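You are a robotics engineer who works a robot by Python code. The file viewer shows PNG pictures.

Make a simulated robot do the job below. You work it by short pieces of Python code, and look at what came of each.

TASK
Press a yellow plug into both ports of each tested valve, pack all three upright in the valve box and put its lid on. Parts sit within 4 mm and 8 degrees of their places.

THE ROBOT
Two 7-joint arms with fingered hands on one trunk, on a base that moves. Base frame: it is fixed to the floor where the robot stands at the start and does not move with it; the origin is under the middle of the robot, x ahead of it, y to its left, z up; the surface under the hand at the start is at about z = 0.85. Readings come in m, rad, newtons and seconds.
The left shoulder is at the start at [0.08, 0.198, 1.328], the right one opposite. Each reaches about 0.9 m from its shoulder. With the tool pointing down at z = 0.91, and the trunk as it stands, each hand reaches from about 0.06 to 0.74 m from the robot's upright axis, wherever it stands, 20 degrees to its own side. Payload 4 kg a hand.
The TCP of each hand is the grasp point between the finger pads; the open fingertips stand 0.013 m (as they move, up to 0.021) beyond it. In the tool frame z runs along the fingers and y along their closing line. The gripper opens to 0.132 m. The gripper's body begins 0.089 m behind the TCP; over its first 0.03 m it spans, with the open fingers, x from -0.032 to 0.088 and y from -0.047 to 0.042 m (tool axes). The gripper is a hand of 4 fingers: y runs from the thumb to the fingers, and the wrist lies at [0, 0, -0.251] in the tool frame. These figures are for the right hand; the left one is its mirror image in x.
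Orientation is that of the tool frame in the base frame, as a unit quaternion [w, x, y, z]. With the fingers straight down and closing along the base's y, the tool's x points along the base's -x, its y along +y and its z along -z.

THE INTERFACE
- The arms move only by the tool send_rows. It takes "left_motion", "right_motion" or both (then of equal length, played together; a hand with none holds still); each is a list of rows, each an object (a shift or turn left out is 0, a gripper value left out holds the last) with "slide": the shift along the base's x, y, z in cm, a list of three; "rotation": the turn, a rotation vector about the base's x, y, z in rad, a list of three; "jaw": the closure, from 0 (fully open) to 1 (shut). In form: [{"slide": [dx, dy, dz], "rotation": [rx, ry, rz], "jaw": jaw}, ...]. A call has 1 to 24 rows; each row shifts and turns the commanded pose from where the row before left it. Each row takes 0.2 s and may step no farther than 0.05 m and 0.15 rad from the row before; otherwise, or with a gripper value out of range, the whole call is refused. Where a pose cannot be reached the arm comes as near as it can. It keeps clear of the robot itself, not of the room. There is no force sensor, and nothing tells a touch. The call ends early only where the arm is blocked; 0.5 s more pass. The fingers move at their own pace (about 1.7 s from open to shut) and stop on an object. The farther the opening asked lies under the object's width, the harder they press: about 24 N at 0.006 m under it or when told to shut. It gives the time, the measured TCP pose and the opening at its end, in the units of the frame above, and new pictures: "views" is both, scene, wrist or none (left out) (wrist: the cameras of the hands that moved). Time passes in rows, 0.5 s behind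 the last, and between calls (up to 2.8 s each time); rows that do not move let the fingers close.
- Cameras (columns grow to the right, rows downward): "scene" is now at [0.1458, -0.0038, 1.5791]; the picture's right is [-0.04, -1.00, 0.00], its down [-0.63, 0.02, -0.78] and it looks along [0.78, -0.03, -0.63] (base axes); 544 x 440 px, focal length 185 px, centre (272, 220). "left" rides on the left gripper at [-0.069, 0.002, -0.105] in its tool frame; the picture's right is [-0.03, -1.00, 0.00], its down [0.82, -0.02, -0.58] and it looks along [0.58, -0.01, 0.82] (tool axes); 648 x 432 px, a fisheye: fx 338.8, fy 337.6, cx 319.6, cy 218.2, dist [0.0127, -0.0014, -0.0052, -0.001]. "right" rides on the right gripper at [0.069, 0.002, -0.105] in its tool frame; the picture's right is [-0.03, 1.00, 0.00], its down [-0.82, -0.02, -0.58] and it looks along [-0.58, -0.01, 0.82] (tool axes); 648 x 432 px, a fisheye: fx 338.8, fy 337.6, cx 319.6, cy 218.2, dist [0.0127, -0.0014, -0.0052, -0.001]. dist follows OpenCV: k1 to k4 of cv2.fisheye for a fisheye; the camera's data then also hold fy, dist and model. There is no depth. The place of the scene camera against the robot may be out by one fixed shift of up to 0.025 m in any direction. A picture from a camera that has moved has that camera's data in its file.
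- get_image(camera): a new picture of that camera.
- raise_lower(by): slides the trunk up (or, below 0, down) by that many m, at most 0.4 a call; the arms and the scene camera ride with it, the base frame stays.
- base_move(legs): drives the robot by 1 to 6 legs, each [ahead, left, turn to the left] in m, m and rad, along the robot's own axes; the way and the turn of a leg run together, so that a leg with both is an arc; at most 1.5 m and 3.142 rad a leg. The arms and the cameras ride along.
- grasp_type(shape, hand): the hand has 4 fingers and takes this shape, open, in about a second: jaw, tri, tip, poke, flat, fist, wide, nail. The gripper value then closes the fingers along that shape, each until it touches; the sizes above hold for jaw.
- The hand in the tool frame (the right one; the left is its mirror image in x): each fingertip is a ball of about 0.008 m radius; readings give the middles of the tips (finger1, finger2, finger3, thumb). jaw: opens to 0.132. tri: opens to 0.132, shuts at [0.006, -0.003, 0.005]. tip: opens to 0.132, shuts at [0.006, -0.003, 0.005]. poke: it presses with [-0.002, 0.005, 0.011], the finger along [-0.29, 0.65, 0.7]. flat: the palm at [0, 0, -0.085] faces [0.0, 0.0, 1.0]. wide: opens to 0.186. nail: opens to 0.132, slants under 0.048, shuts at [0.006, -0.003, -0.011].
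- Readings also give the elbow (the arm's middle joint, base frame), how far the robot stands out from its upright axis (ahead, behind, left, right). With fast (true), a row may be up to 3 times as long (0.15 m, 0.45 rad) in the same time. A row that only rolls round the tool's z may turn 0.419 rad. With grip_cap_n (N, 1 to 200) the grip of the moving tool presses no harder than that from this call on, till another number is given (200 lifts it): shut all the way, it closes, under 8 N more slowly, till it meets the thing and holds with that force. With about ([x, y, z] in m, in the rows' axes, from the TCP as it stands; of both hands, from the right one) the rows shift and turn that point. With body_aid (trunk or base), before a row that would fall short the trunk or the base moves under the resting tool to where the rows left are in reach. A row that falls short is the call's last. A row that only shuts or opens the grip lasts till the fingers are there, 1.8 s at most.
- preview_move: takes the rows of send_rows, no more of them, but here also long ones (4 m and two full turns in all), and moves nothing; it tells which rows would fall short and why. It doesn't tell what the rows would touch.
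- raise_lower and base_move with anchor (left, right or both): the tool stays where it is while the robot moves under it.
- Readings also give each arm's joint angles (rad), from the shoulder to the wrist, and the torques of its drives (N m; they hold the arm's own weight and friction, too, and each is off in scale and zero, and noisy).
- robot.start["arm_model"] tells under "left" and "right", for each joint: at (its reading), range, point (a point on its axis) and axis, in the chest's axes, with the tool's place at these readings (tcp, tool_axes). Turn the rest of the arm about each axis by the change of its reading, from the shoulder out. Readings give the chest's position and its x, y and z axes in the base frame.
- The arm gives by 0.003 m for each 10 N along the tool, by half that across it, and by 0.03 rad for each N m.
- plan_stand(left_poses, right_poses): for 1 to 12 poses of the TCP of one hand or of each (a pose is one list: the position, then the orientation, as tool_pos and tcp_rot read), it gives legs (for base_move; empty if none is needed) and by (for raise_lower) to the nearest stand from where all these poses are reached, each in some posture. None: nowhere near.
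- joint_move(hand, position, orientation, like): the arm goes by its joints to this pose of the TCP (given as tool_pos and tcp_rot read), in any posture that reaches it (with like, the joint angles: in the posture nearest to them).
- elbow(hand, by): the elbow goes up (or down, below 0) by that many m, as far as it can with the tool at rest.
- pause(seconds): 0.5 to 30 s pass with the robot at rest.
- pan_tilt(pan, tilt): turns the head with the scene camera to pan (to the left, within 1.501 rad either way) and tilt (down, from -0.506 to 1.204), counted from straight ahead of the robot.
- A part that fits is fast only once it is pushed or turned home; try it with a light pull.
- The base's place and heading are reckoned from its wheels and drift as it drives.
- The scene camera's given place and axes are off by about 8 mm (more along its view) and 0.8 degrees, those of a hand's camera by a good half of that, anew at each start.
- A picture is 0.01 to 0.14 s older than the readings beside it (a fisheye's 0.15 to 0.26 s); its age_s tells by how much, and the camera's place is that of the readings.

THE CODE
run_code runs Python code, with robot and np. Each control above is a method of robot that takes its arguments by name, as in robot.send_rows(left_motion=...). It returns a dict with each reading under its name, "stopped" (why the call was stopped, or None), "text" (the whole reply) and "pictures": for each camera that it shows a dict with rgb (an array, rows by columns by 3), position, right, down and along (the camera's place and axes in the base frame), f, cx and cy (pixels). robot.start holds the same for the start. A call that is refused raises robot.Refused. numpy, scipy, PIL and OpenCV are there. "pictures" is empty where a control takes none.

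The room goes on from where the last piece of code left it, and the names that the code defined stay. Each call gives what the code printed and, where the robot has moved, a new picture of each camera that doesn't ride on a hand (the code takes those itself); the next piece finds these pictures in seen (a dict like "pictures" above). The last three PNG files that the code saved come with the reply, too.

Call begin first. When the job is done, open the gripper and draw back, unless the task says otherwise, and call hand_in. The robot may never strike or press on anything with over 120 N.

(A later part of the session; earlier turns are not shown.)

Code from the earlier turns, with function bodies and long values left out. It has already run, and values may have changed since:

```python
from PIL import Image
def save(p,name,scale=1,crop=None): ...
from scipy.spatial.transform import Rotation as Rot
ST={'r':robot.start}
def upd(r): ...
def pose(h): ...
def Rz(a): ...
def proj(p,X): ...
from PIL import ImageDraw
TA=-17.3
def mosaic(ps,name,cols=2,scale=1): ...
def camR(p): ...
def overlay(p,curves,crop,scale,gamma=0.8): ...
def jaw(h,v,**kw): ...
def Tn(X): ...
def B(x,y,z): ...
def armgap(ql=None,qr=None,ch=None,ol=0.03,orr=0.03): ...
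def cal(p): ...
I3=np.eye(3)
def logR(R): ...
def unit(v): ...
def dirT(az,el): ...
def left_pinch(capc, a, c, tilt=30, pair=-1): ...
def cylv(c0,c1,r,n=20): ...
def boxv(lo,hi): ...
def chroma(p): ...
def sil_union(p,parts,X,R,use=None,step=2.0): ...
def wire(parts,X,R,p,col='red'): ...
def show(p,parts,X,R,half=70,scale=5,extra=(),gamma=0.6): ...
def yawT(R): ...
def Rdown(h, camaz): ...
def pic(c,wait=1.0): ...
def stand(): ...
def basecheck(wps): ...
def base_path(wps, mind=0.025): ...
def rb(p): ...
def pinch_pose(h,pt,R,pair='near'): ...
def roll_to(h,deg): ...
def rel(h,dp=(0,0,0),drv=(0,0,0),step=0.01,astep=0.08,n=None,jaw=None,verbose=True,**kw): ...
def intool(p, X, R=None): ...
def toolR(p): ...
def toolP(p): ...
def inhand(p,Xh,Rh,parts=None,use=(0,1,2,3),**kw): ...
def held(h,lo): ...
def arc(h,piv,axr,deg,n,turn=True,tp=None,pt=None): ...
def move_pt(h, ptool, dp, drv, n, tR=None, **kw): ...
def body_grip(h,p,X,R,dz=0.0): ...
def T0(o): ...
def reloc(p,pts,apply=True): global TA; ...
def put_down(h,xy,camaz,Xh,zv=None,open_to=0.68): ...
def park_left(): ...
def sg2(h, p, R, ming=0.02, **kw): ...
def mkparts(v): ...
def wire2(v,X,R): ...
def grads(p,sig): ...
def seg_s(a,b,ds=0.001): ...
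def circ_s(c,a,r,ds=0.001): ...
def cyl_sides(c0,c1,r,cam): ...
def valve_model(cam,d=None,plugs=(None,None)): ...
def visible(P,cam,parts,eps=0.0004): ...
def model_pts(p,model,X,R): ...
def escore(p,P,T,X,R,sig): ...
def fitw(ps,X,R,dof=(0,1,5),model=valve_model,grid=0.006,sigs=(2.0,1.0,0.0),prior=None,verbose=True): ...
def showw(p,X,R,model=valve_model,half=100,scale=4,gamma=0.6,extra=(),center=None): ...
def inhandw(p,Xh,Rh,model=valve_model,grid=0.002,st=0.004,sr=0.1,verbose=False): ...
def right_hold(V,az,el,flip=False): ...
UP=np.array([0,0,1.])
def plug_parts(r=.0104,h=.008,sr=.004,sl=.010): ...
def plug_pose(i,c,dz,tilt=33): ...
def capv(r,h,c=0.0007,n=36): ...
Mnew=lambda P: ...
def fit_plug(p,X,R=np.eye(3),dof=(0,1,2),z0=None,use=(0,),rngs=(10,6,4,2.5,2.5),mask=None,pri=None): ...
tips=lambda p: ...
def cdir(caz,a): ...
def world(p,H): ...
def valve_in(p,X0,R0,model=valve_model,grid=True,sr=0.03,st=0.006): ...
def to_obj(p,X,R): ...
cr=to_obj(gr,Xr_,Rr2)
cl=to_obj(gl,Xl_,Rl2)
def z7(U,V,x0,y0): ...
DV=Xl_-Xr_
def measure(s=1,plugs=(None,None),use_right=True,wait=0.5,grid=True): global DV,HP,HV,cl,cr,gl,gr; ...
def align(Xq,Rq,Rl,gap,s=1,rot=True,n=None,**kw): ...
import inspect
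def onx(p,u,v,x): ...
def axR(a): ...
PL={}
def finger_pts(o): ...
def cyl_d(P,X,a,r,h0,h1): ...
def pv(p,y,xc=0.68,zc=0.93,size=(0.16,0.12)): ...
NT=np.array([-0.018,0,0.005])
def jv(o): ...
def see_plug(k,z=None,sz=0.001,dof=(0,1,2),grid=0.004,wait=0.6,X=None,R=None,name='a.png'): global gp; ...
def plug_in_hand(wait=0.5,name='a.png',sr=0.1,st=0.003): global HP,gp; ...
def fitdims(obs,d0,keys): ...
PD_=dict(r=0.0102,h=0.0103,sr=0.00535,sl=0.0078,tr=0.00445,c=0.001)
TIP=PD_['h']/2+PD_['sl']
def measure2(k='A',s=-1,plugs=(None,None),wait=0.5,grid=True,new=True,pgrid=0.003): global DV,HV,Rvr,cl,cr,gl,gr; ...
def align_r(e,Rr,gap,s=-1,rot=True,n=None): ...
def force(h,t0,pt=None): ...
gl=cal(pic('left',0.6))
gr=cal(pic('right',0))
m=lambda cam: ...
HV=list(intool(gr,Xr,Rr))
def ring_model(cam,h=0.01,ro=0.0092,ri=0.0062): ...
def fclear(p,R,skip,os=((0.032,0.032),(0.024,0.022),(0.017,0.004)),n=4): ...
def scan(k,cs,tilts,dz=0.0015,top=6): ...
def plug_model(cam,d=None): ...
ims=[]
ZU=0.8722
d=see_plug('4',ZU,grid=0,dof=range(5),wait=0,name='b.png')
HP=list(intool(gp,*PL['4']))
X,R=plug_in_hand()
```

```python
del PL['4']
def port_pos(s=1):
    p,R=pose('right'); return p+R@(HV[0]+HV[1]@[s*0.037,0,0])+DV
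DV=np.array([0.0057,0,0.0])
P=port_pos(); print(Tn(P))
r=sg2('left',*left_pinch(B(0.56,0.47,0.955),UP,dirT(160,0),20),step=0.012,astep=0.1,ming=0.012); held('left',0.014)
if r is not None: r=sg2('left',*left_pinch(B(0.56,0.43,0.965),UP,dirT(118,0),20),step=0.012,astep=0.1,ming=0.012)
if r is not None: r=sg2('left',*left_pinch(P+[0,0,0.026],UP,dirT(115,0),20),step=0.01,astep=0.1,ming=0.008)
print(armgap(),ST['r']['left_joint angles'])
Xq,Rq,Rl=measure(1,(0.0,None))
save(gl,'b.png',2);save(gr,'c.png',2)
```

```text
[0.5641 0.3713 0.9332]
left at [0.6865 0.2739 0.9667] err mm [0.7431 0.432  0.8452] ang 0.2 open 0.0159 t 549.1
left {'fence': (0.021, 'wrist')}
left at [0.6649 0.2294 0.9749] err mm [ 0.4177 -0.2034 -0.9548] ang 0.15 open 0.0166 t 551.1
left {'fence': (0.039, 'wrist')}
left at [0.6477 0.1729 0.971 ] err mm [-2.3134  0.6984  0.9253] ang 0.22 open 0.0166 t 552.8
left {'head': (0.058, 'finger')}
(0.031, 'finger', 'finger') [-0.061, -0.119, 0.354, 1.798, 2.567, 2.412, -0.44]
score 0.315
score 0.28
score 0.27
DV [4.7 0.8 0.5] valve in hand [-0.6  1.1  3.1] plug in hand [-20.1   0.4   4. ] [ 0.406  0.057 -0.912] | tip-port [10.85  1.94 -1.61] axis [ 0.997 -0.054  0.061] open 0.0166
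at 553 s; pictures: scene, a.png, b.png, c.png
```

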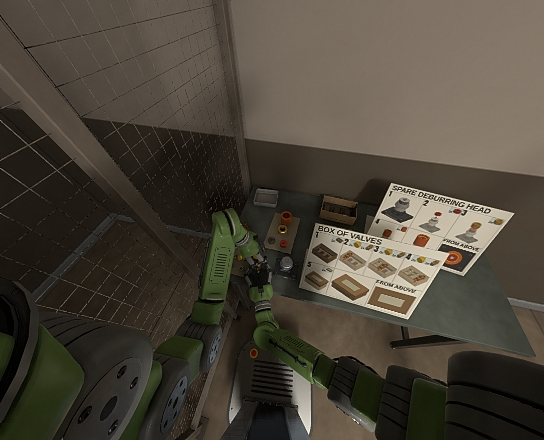

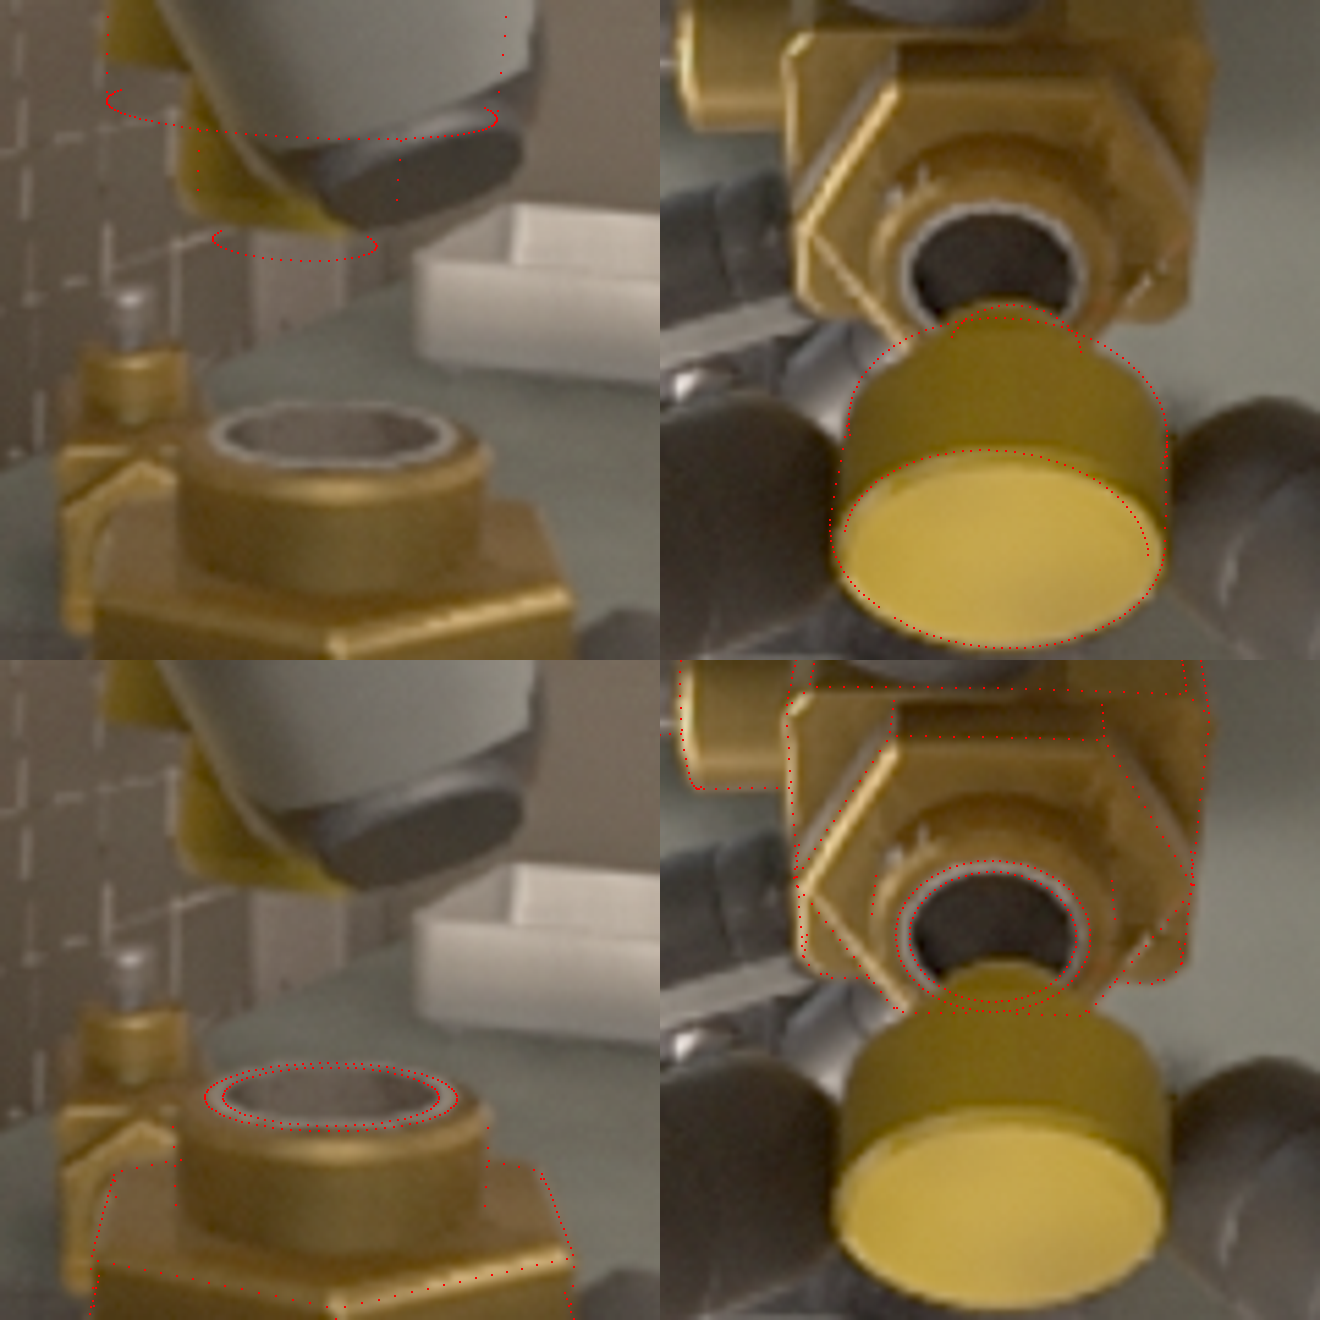

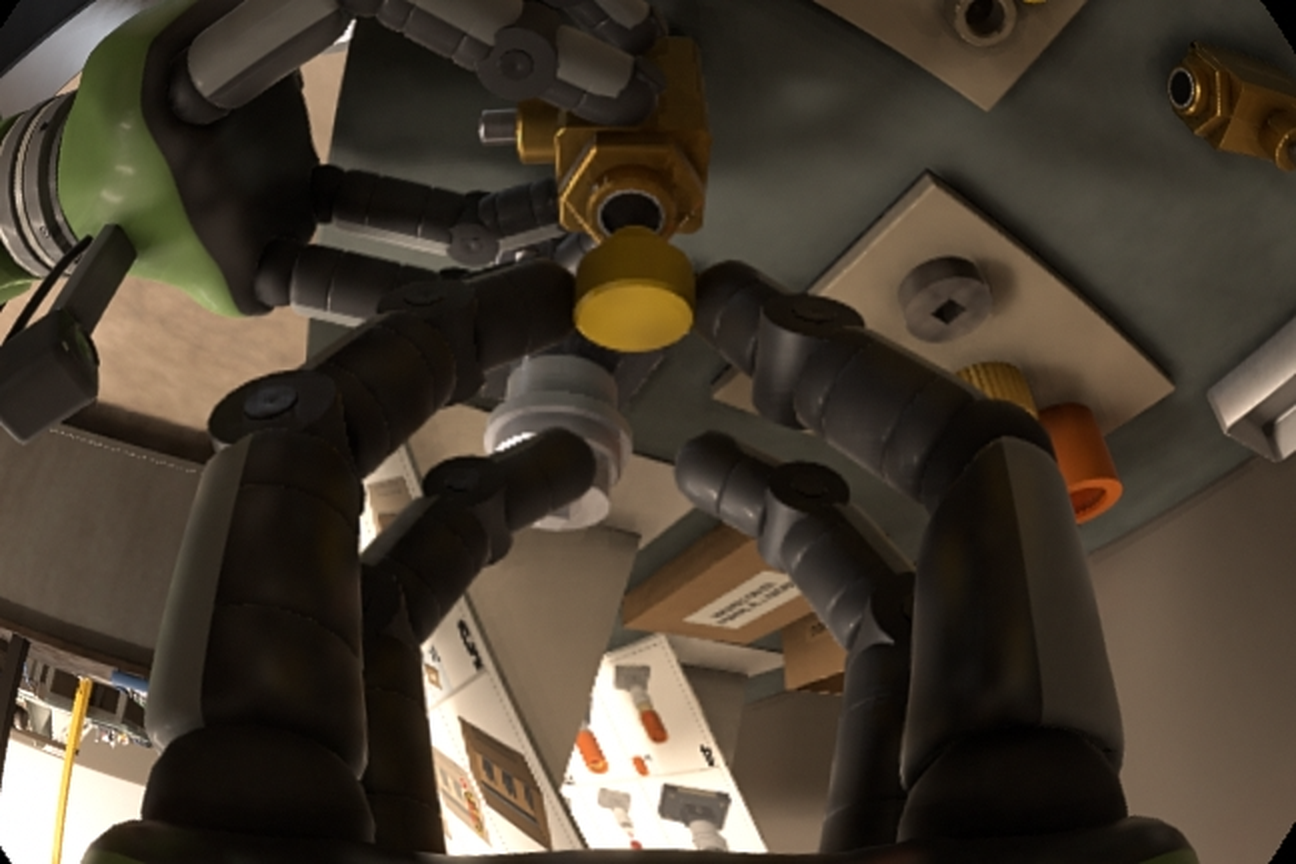

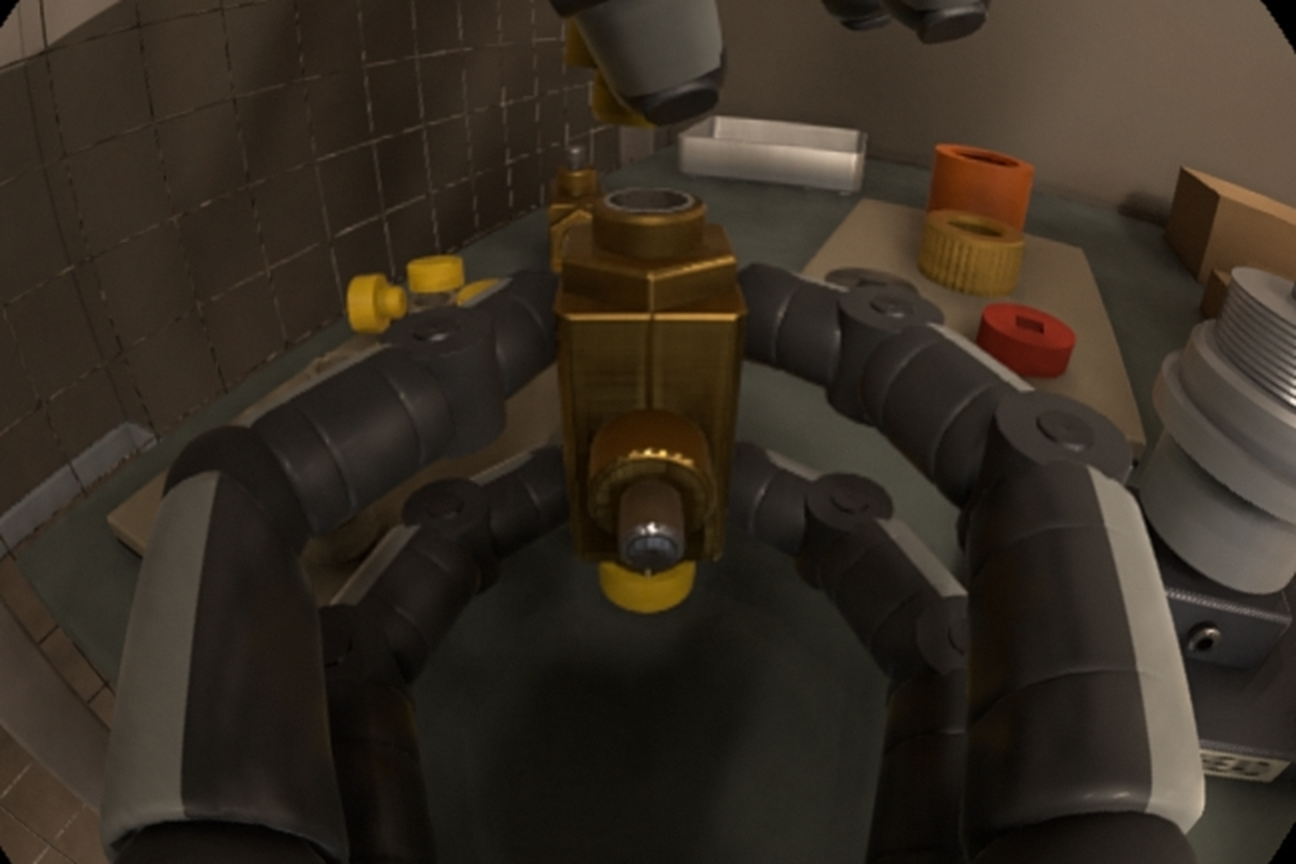

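```python
p0,R0=pose('left'); tipw=p0+R0@NT
r=sg2('left',*left_pinch(tipw,UP,dirT(165,0),20),step=0.01,astep=0.08,ming=0.008)
print(armgap(),ST['r']['left_joint angles'])
Xq,Rq,Rl=measure(1,(0.0,None))
save(gr,'c.png',4,crop=(200,0,450,150))
```

```text
left at [0.6601 0.1768 0.9703] err mm [ 1.2787 -3.1786 -0.6319] ang 0.07 open 0.0166 t 556.0
left {'head': (0.066, 'finger')}
(0.024, 'finger', 'finger') [-0.204, -0.18, 0.26, 1.979, 2.478, 2.124, 0.656]
score 0.309
score 0.295
score 0.371
DV [ 4.1  0.2 -1.1] valve in hand [-0.6  1.1  3.1] plug in hand [-19.9   0.4   3.8] [ 0.479 -0.039 -0.877] | tip-port [12.04 -0.14  2.59] axis [ 0.988 -0.062 -0.141] open 0.0166
at 556 s; pictures: scene, a.png, c.png
```

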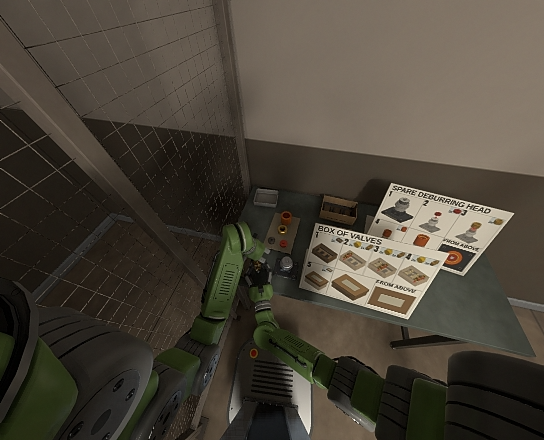

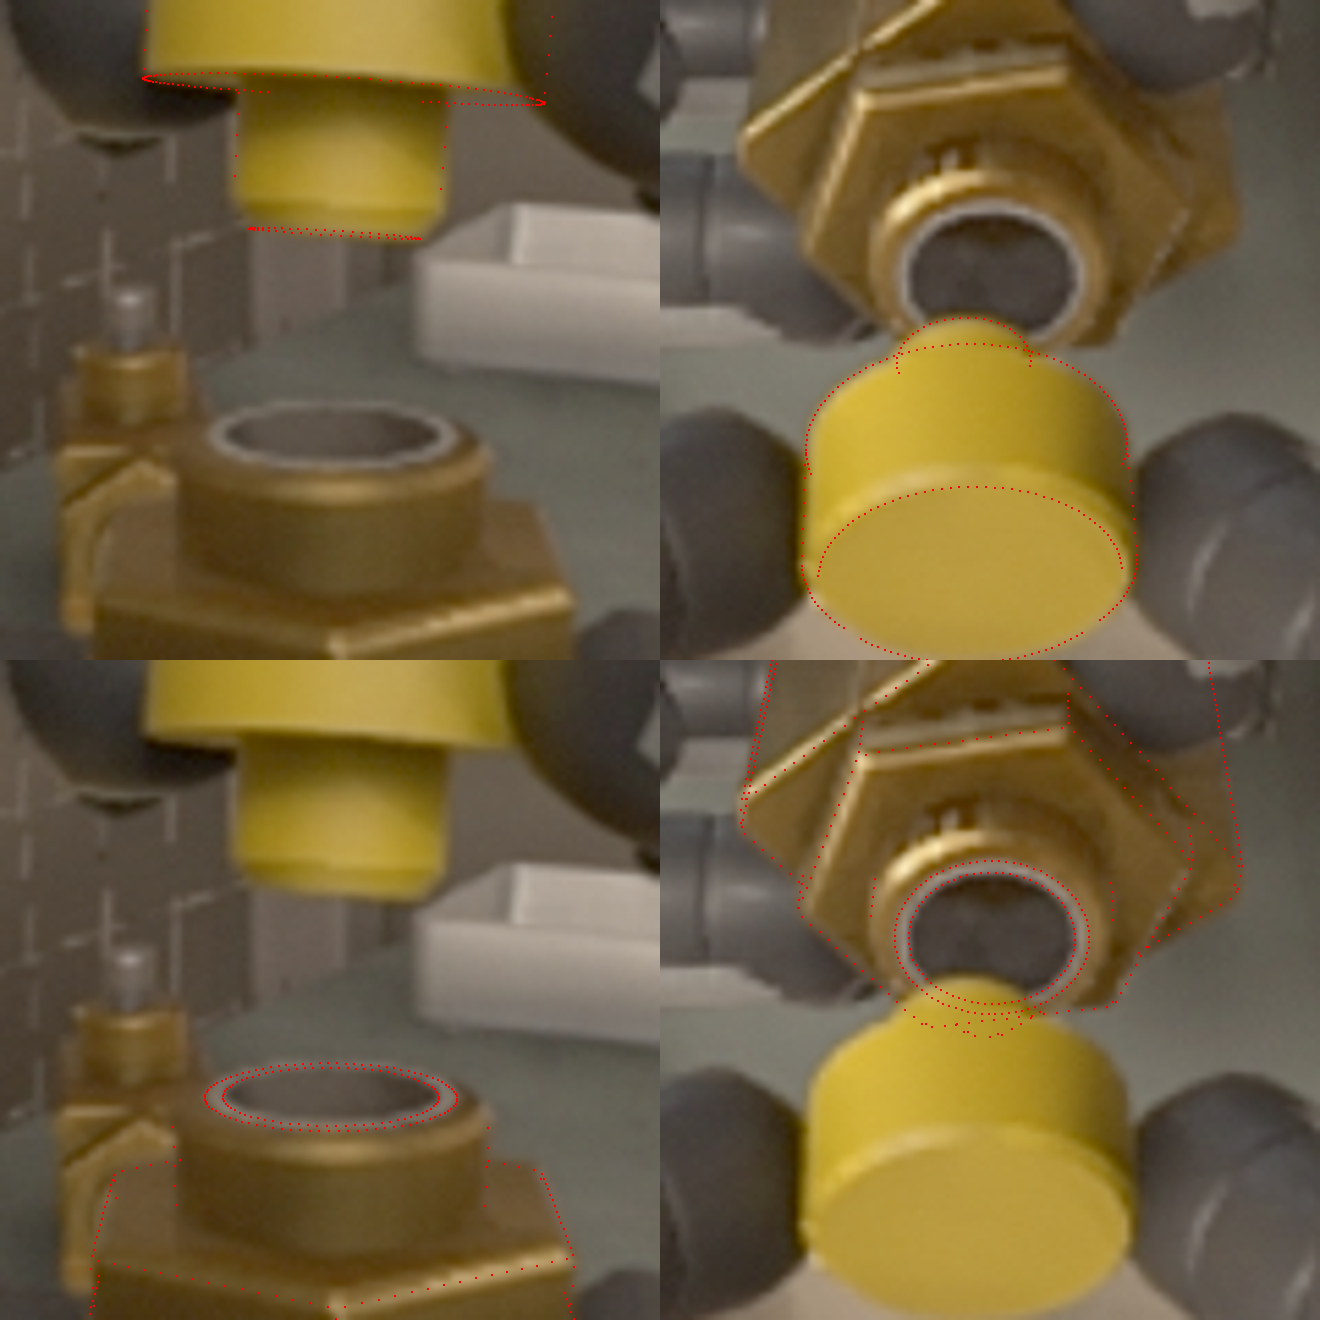

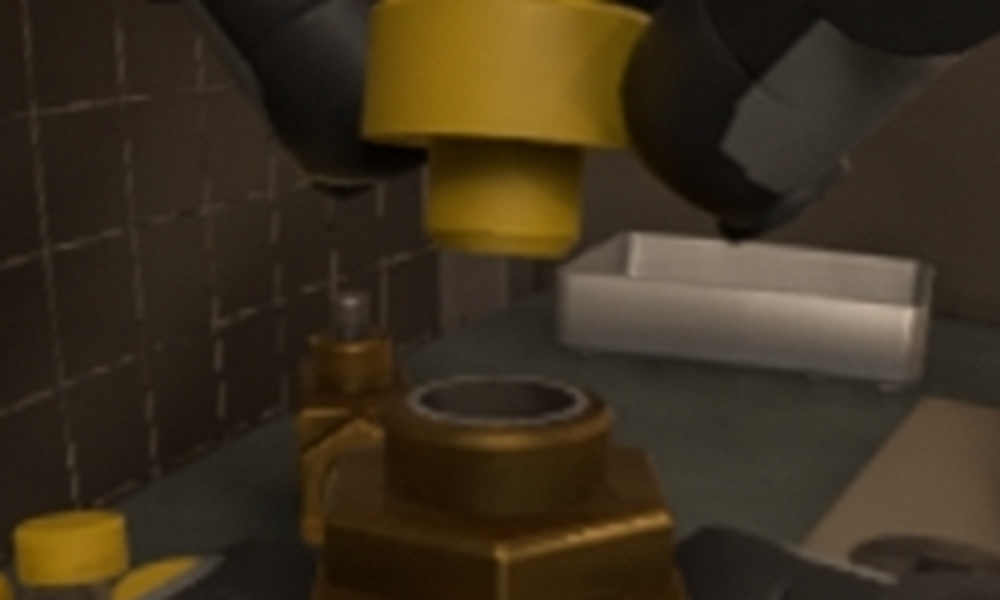

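```python
PD_.update(sr=0.0055,tr=0.0046,cl=0.0013)
def tips_overlay(off=(0,0,0),name='a.png',rad=0.0075):
    Xr,Rr=world(gr,HV); Xl=Xr+DV; ft=np.array([[-0.018,0.0165,0.005],[-0.018,-0.0165,0.005]])+off; W=toolP(gl)+ft@toolR(gl).T; ims=[]
    V=(W-gl['position'])@(camR(cl)@camR(gl).T).T+cl['position']
    for p in (cr,cl):
        u,v=proj(p,V.mean(0))[0].round().astype(int); crop=(u-90,v-60,u+90,v+60); im=Image.fromarray(overlay(p,[],crop,4,0.45)); d=ImageDraw.Draw(im)
        for c in V:
            w=unit(c-p['position']); a=unit(np.cross(w,[0.3,0.5,0.8])); b=np.cross(w,a)
            for q in (proj(p,[c+rad*(np.cos(t)*a+np.sin(t)*b) for t in np.linspace(0,6.28,60)])+0.5-crop[:2])*4: d.rectangle([q[0]-.5,q[1]-.5,q[0]+.5,q[1]+.5],fill='red')
        ims.append(np.array(im))
    return ims
mosaic(tips_overlay()+tips_overlay((-0.001,0,-0.002)),'a.png')
```

```text
at 556 s; pictures: a.png
```

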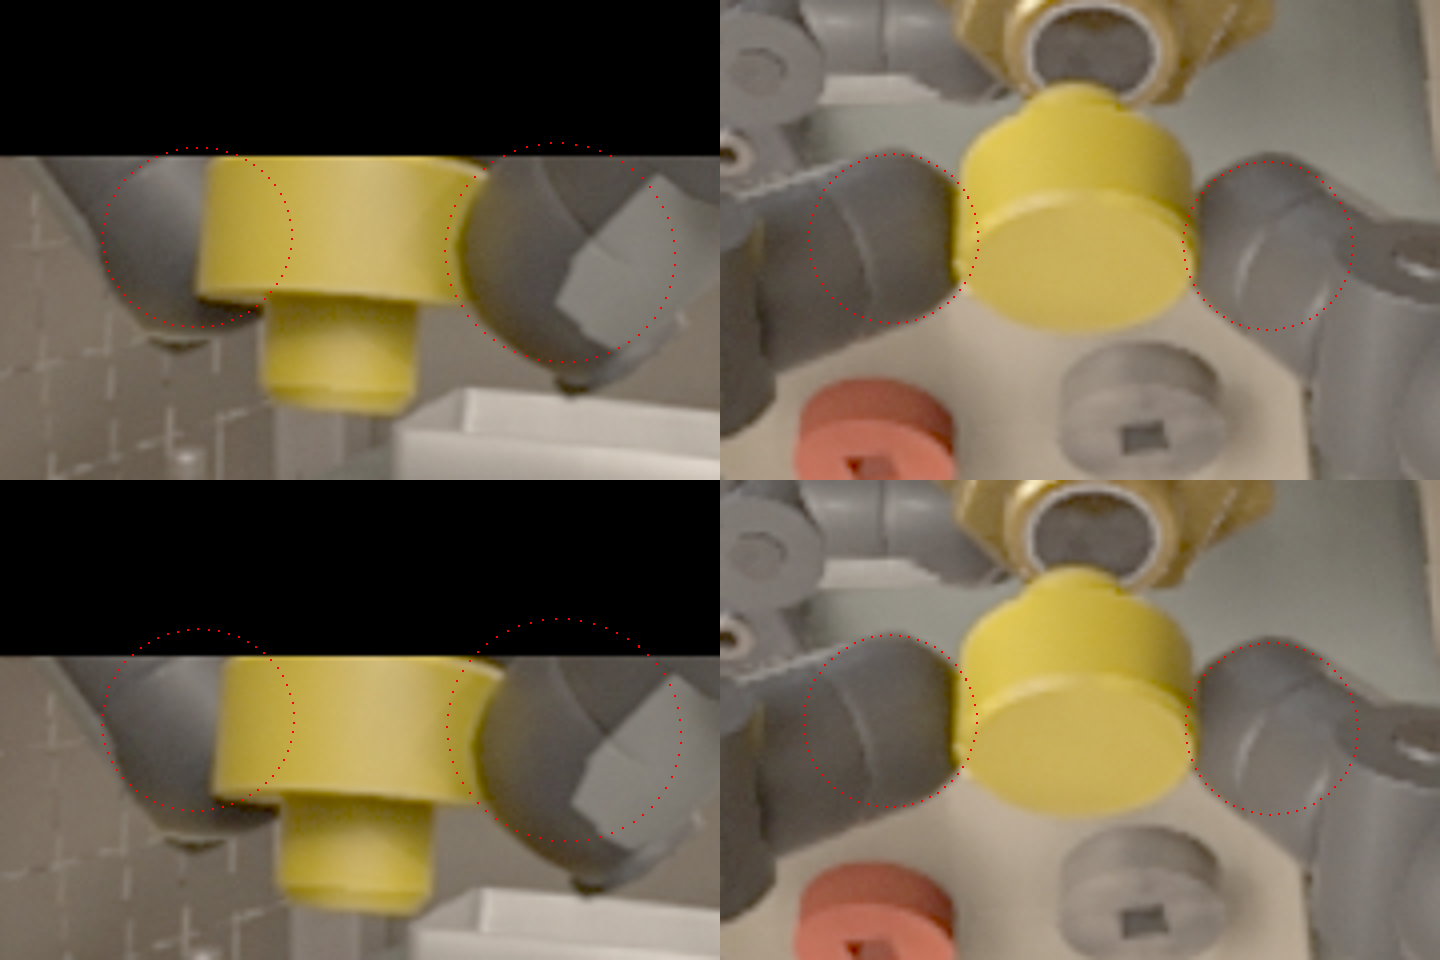

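```python
align(Xq,Rq,Rl,0.004)
print(armgap(),ST['r']['left_joint angles'])
Xq,Rq,Rl=measure(1,(0.0,None))
tl0=np.array(ST['r']['left_joint torques'])
```

```text
(0.016, 'finger', 'finger') [-0.209, -0.267, 0.188, 2.077, 2.623, 1.824, 0.799]
score 0.314
score 0.249
score 0.386
DV [ 3.5 -0.  -0.2] valve in hand [-0.5  1.1  3.1] plug in hand [-20.6   0.4   1.7] [ 0.482 -0.051 -0.875] | tip-port [3.62 0.38 0.38] axis [ 1.     0.006 -0.026] open 0.0166
at 558 s; pictures: scene, a.png
```

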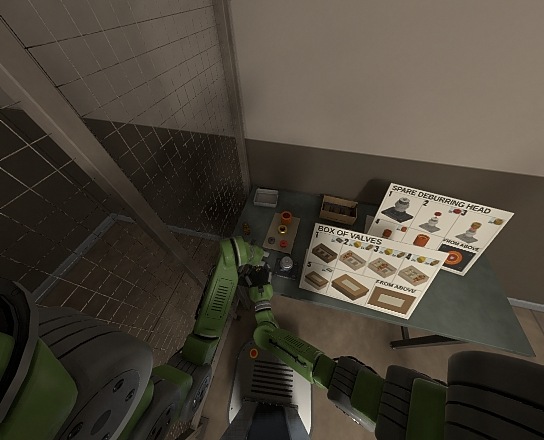

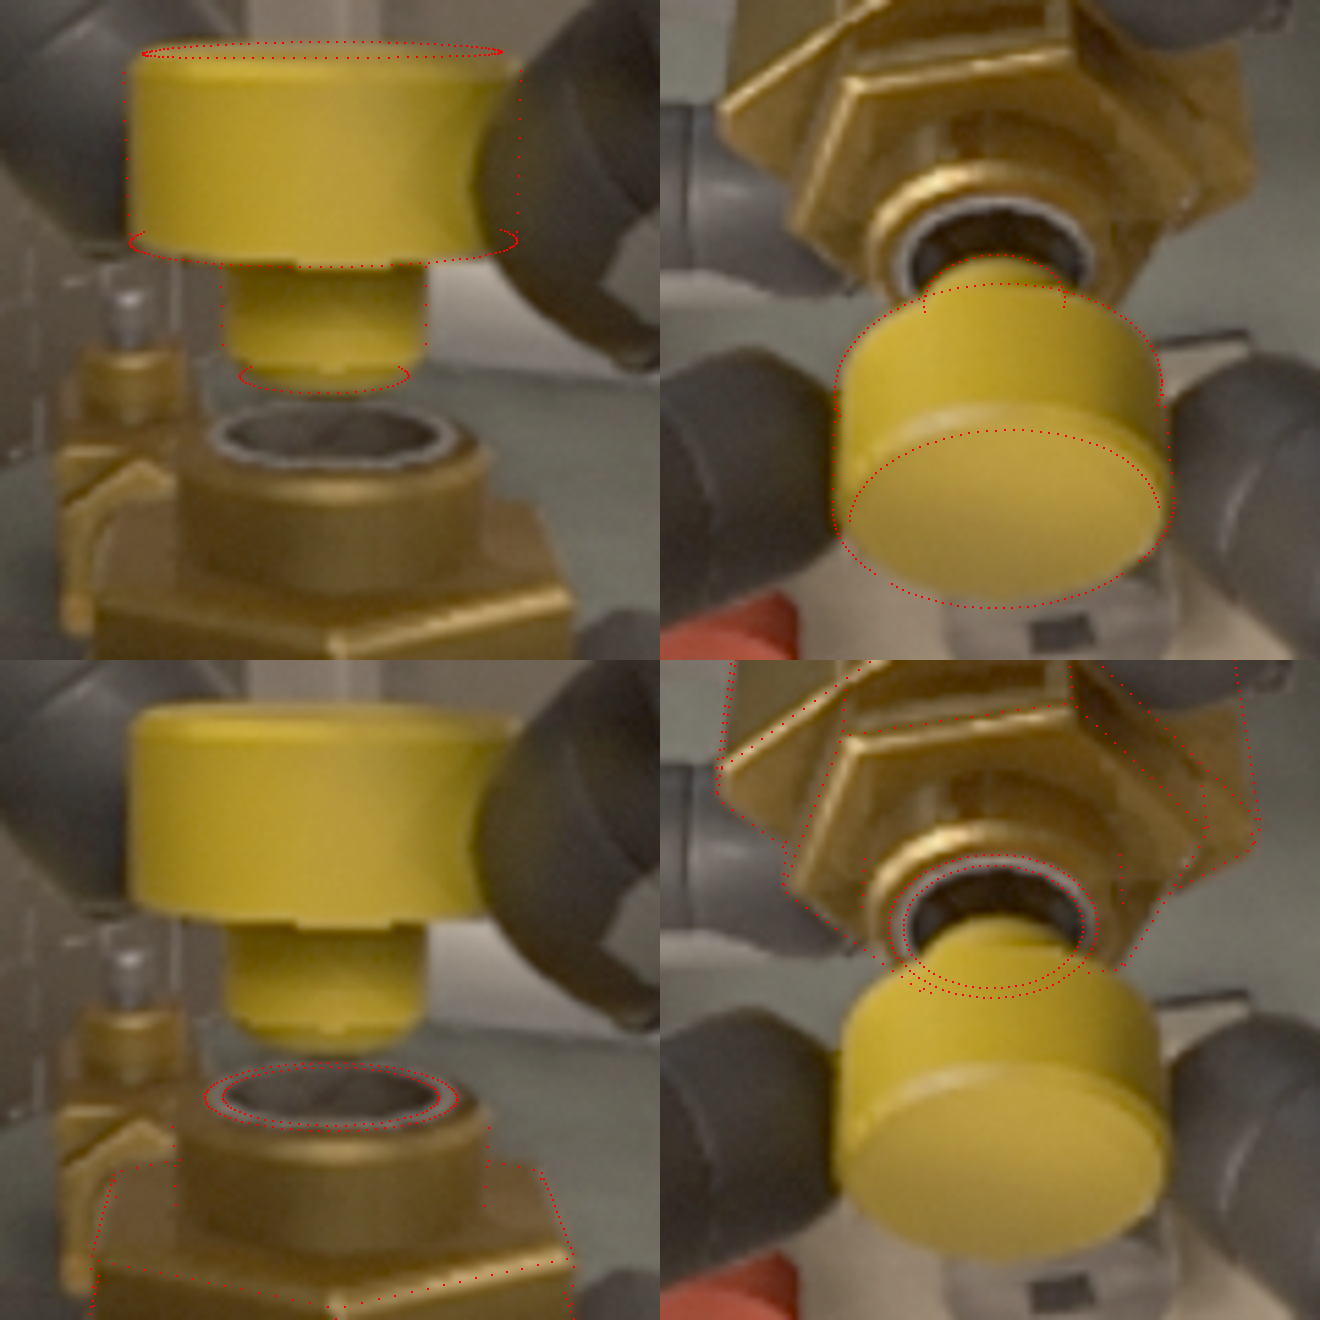

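```python
HP[0]=np.array([-0.0199,0.0004,0.0038])
def valve_left(gl,X0,R0,m):
    best=None; w=unit(X0-gl['position']); M=model_pts(gl,m,X0,R0); cand=[]
    for k in (-0.002,0,0.002):
        b=(-1,None)
        for u in np.arange(-3,3.1,0.75):
            for v in np.arange(-3,3.1,0.75):
                d=(gl['right']*u+gl['down']*v)*0.001+w*k; s=escore(gl,*M,X0+d,R0,1.0)
                if s>b[0]: b=(s,d)
        X,R=fitw([gl],X0+b[1],R0,dof=range(6),model=m,grid=0,sigs=(0.7,0.0),verbose=False,prior=lambda X,R:0.01*(np.sum((logR(R@R0.T)/0.015)**2)+np.sum(((X-X0)/0.004)**2)))
        cand.append((escore(gl,*model_pts(gl,m,X,R),X,R,0.0)-0.01*np.sum(((X-X0)/0.004)**2),X,R))
    cand.sort(key=lambda c:-c[0]); print('left valve scores',[round(c[0],3) for c in cand]); return cand[0][1:]
DV0=np.array([0.0048,0.0003,-0.0003])
def measure(s=1,plugs=(None,None),wait=0.5,new=True,q0=None):
    global HV,HP,DV,gl,gr,cl,cr
    if new: gl=cal(pic('left',wait)); gr=cal(pic('right',0))
    m=lambda cam:valve_model(cam,None,plugs)
    Xr,Rr=valve_in(gr,*world(gr,HV),model=m,grid=False); HV=list(intool(gr,Xr,Rr))
    Xl,Rl=valve_left(gl,Xr+DV0,Rr,m); DV=Xl-Xr
    cr=to_obj(gr,Xr,Rr); cl=to_obj(gl,Xl,Rl); Xp,Rp=world(gl,HP); Xq,Rq=(Rl.T@(Xp-Xl),Rl.T@Rp) if q0 is None else q0; X0,R0=Xq.copy(),Rq.copy()
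    Xq,Rq=fitw([cr,cl],Xq,Rq,dof=range(6),model=plug_model,grid=0,sigs=(2.0,1.0,0.0,0.0),prior=lambda X,R:0.002*(np.sum((logR(R@R0.T)/0.1)**2)+np.sum(((X-X0)/0.004)**2)))
    HP=list(intool(gl,Xl+Rl@Xq,Rl@Rq)); tip=Xq-Rq[:,2]*TIP
    print('DV',(DV*1000).round(1),'valve in hand',(HV[0]*1000).round(1),'plug in hand',(HP[0]*1000).round(1),HP[1][:,2].round(3),'| tip-port',((tip-[s*0.037,0,0])*1000).round(2),'axis',Rq[:,2].round(3),'open',gl['r']['left_opening'])
    mosaic([showw(cr,Xq,Rq,plug_model,60,4.5,center=[s*.043,0,0]),showw(cl,Xq,Rq,plug_model,60,4.5,center=[s*.043,0,0]),showw(cr,np.zeros(3),I3,m,60,4.5,center=[s*.043,0,0]),showw(cl,np.zeros(3),I3,m,60,4.5,center=[s*.043,0,0])],'a.png')
    return Xq,Rq,Rl
Xq,Rq,Rl=measure(1,(0.0,None),new=False)
align(Xq,Rq,Rl,0.0005,rot=False,n=3)
Xq,Rq,Rl=measure(1,(0.0,None)); print(force('left',tl0))
```

```text
score 0.314
left valve scores [np.float64(0.256), np.float64(0.248), np.float64(0.247)]
score 0.413
DV [ 5.4 -1.1 -2.2] valve in hand [-0.5  1.   3.1] plug in hand [-19.7   0.4   4.4] [ 0.483 -0.047 -0.874] | tip-port [3.69 0.36 0.43] axis [ 1.    -0.002 -0.026] open 0.0166
score 0.315
left valve scores [np.float64(0.252), np.float64(0.252), np.float64(0.244)]
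score 0.393
DV [ 5.5 -0.  -0.9] valve in hand [-1.1  1.1  3.4] plug in hand [-19.8   0.4   3.6] [ 0.48  -0.056 -0.875] | tip-port [ 1.14  0.76 -0.17] axis [ 0.999  0.004 -0.034] open 0.0166
[ 1.2 -0.3 -0.6]
at 560 s; pictures: scene, a.png
```

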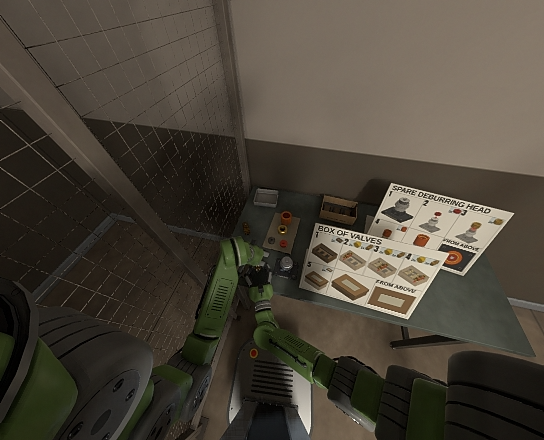

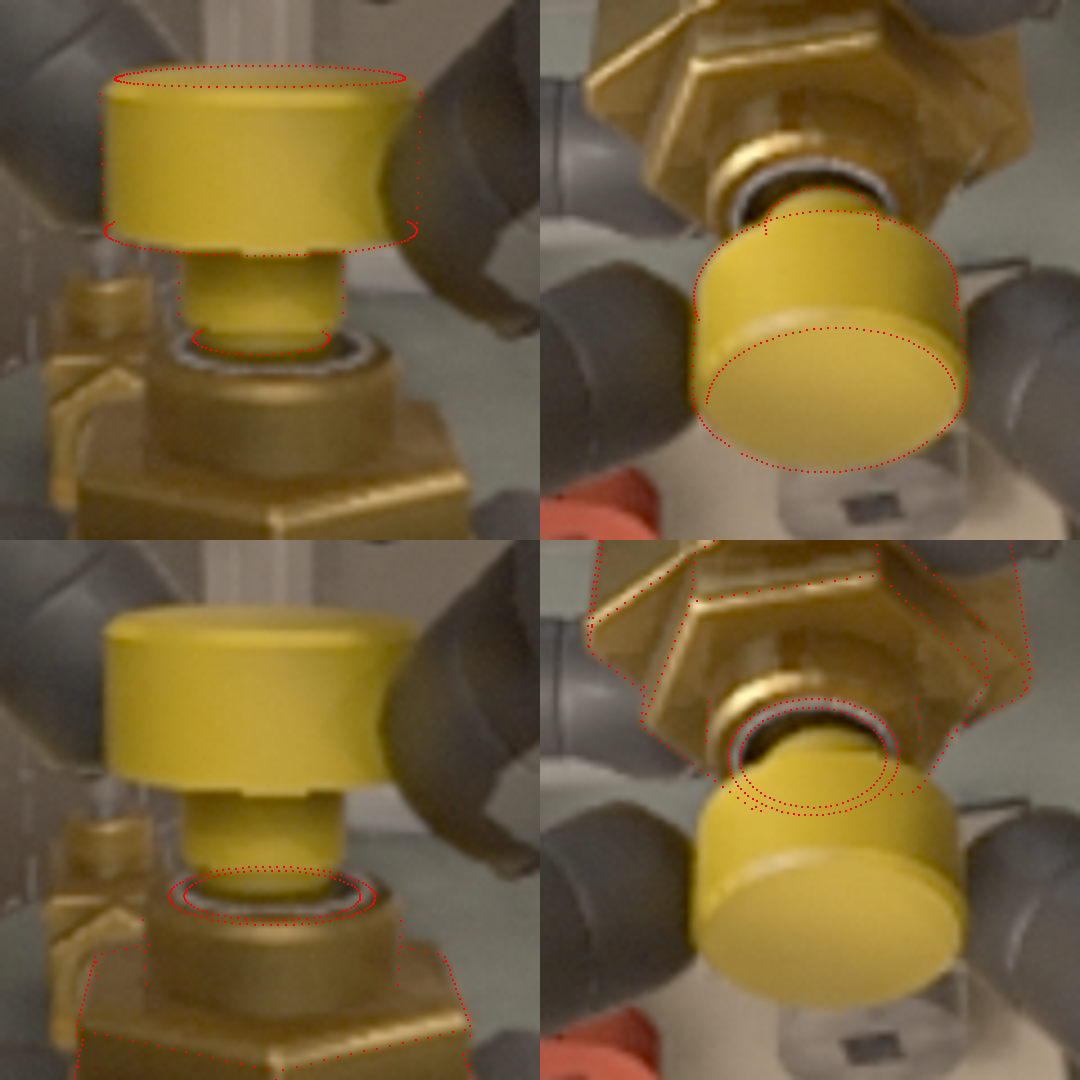

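```python
tl0=np.array(ST['r']['left_joint torques'])
tip=Xq-Rq[:,2]*TIP
rel('left',-Rl@np.array([0,tip[1],tip[2]]),n=1)
Xq,Rq,Rl=measure(1,(0.0,None))
tip=Xq-Rq[:,2]*TIP
if np.hypot(tip[1],tip[2])<0.0007:
    align(Xq,Rq,Rl,-0.002,rot=False,n=4)
    Xq,Rq,Rl=measure(1,(0.0,None)); print(force('left',tl0))
```

```text
left T [0.5775 0.3677 0.9626] moved-cmd mm [-0.7  0.9  1.1] open 0.0166 t 560.2
score 0.31
left valve scores [np.float64(0.247), np.float64(0.245), np.float64(0.244)]
score 0.392
DV [ 6.5  0.2 -0.6] valve in hand [-0.9  1.1  3.2] plug in hand [-19.9   0.4   3.6] [ 0.483 -0.052 -0.874] | tip-port [ 1.33 -0.36 -0.57] axis [ 0.999  0.003 -0.036] open 0.0166
score 0.294
left valve scores [np.float64(0.251), np.float64(0.24), np.float64(0.24)]
score 0.364
DV [ 6.2  0.8 -1.5] valve in hand [0.5 1.1 2. ] plug in hand [-20.2   0.6   2.8] [ 0.491 -0.041 -0.87 ] | tip-port [-1.8  -0.23 -0.88] axis [ 0.999 -0.013 -0.041] open 0.0162
[ 0.5 -0.2  1.2]
at 563 s; pictures: scene, a.png
```

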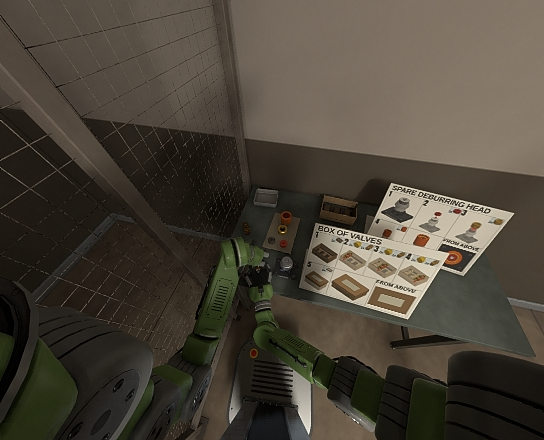

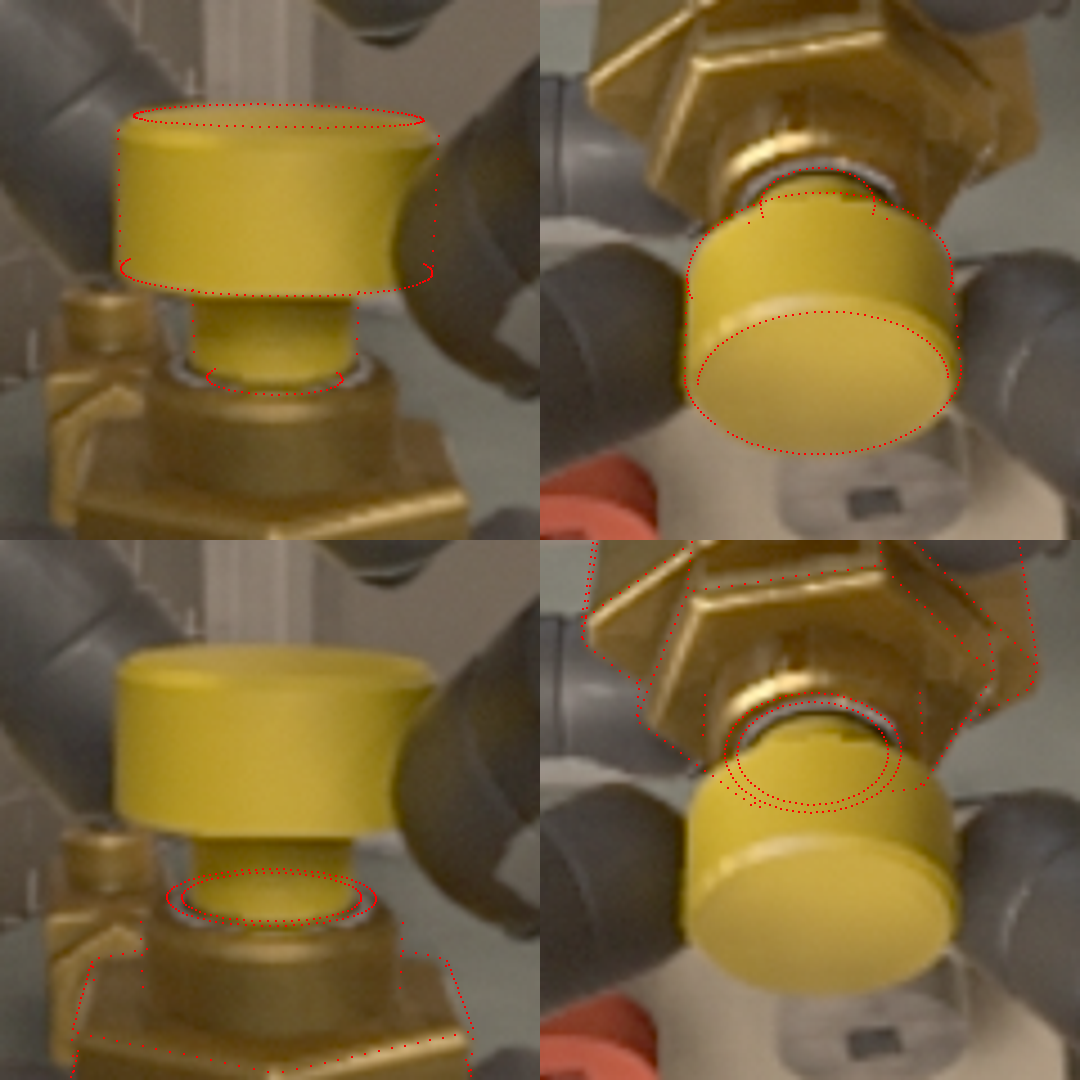

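```python
HV[0]=np.array([-0.0006,0.0011,0.0031]); HV[1]=np.array([[0.9999,0.0127,-0.0031],[0.0127,-0.9999,0.0018],[-0.0031,-0.0018,-1.]]); HV[1]=Rot.from_matrix(HV[1]).as_matrix()
src=inspect.getsource(measure).replace("def measure(s=1,plugs=(None,None),wait=0.5,new=True,q0=None):","def measure(s=1,plugs=(None,None),wait=0.5,new=True,q0=None,fix=False):").replace("Xr,Rr=valve_in(gr,*world(gr,HV),model=m,grid=False);","Xr,Rr=world(gr,HV) if fix else valve_in(gr,*world(gr,HV),model=m,grid=False);")
exec(src); MEASURE_SRC=src
rel('left',[0,0,-0.002],n=3)
Xq,Rq,Rl=measure(1,(0.0,None),fix=True); print(force('left',tl0))
```

```text
left T [0.5778 0.3675 0.9567] moved-cmd mm [ 0.3 -0.2  0.4] open 0.0162 t 563.5
left valve scores [np.float64(0.243), np.float64(0.243), np.float64(0.242)]
score 0.386
DV [ 4.6 -1.2 -1.6] valve in hand [-0.6  1.1  3.1] plug in hand [-19.2   0.6   0.7] [ 0.465 -0.002 -0.885] | tip-port [-1.34 -0.02  0.2 ] axis [ 0.999 -0.027  0.022] open 0.0162
[-0.2 -0.   1.3]
at 564 s; pictures: scene, a.png
```

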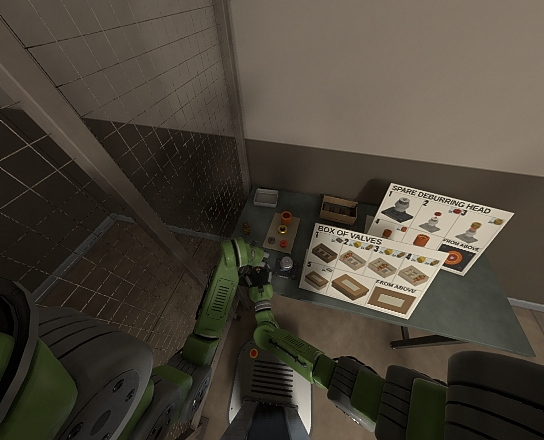

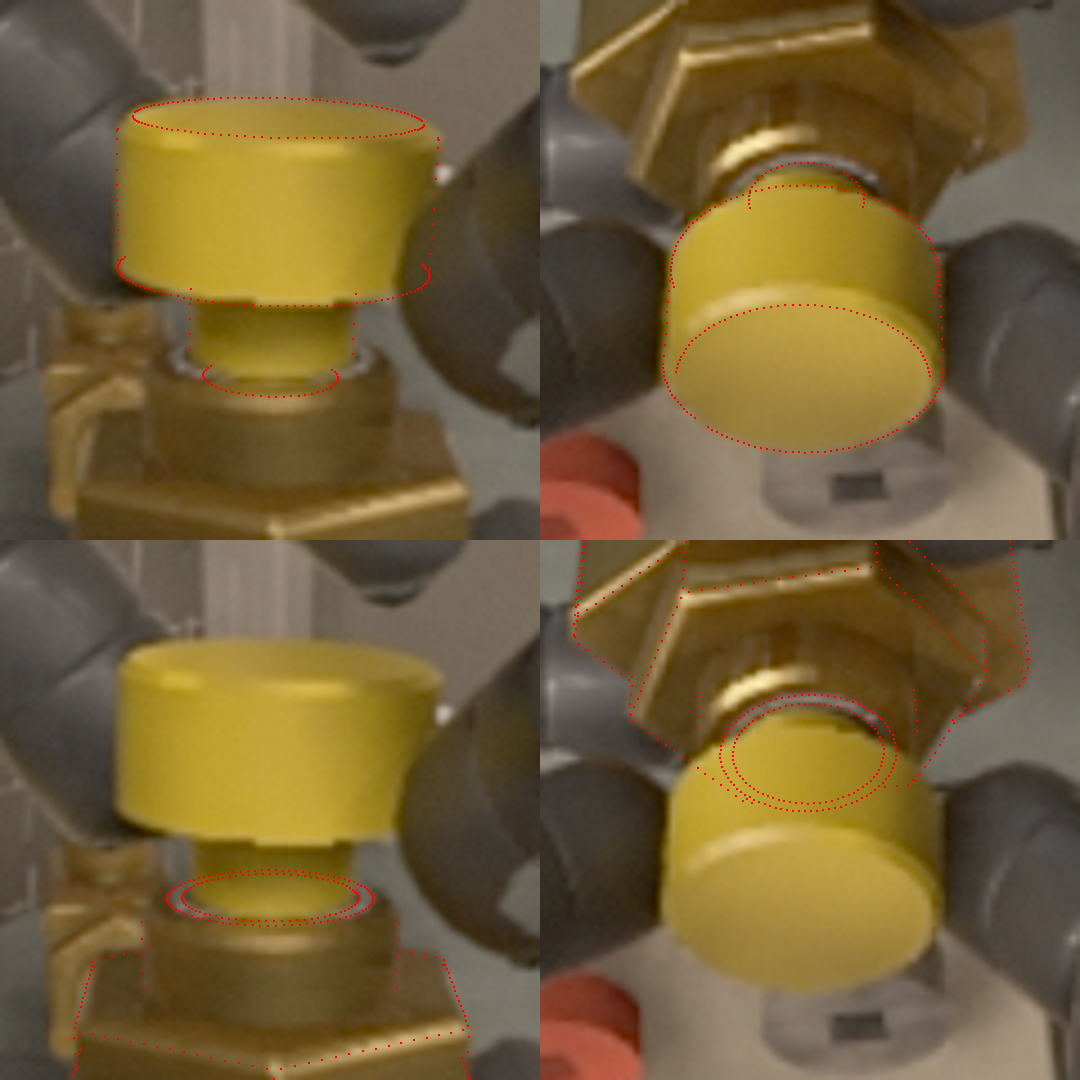

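```python
jaw('left',jv(0.032)); upd(robot.pause(seconds=0.5))
Xq,Rq,Rl=measure(1,(0.0,None),fix=True,q0=(Xq,Rq))
```

```text
left jaw 0.7575757575757576 open 0.0321 [[-0.0188, 0.0241, 0.005], [0.0176, 0.0236, 0.005], [0.0179, -0.0222, 0.0051], [-0.0172, -0.0238, 0.0057]]
left valve scores [np.float64(0.239), np.float64(0.239), np.float64(0.239)]
score 0.399
DV [ 4.7 -1.2 -1.7] valve in hand [-0.6  1.1  3.1] plug in hand [-18.9   0.6   0.6] [ 0.467 -0.006 -0.884] | tip-port [-1.36 -0.14  0.11] axis [ 1.    -0.022  0.018] open 0.0323
at 566 s; pictures: scene, a.png
```

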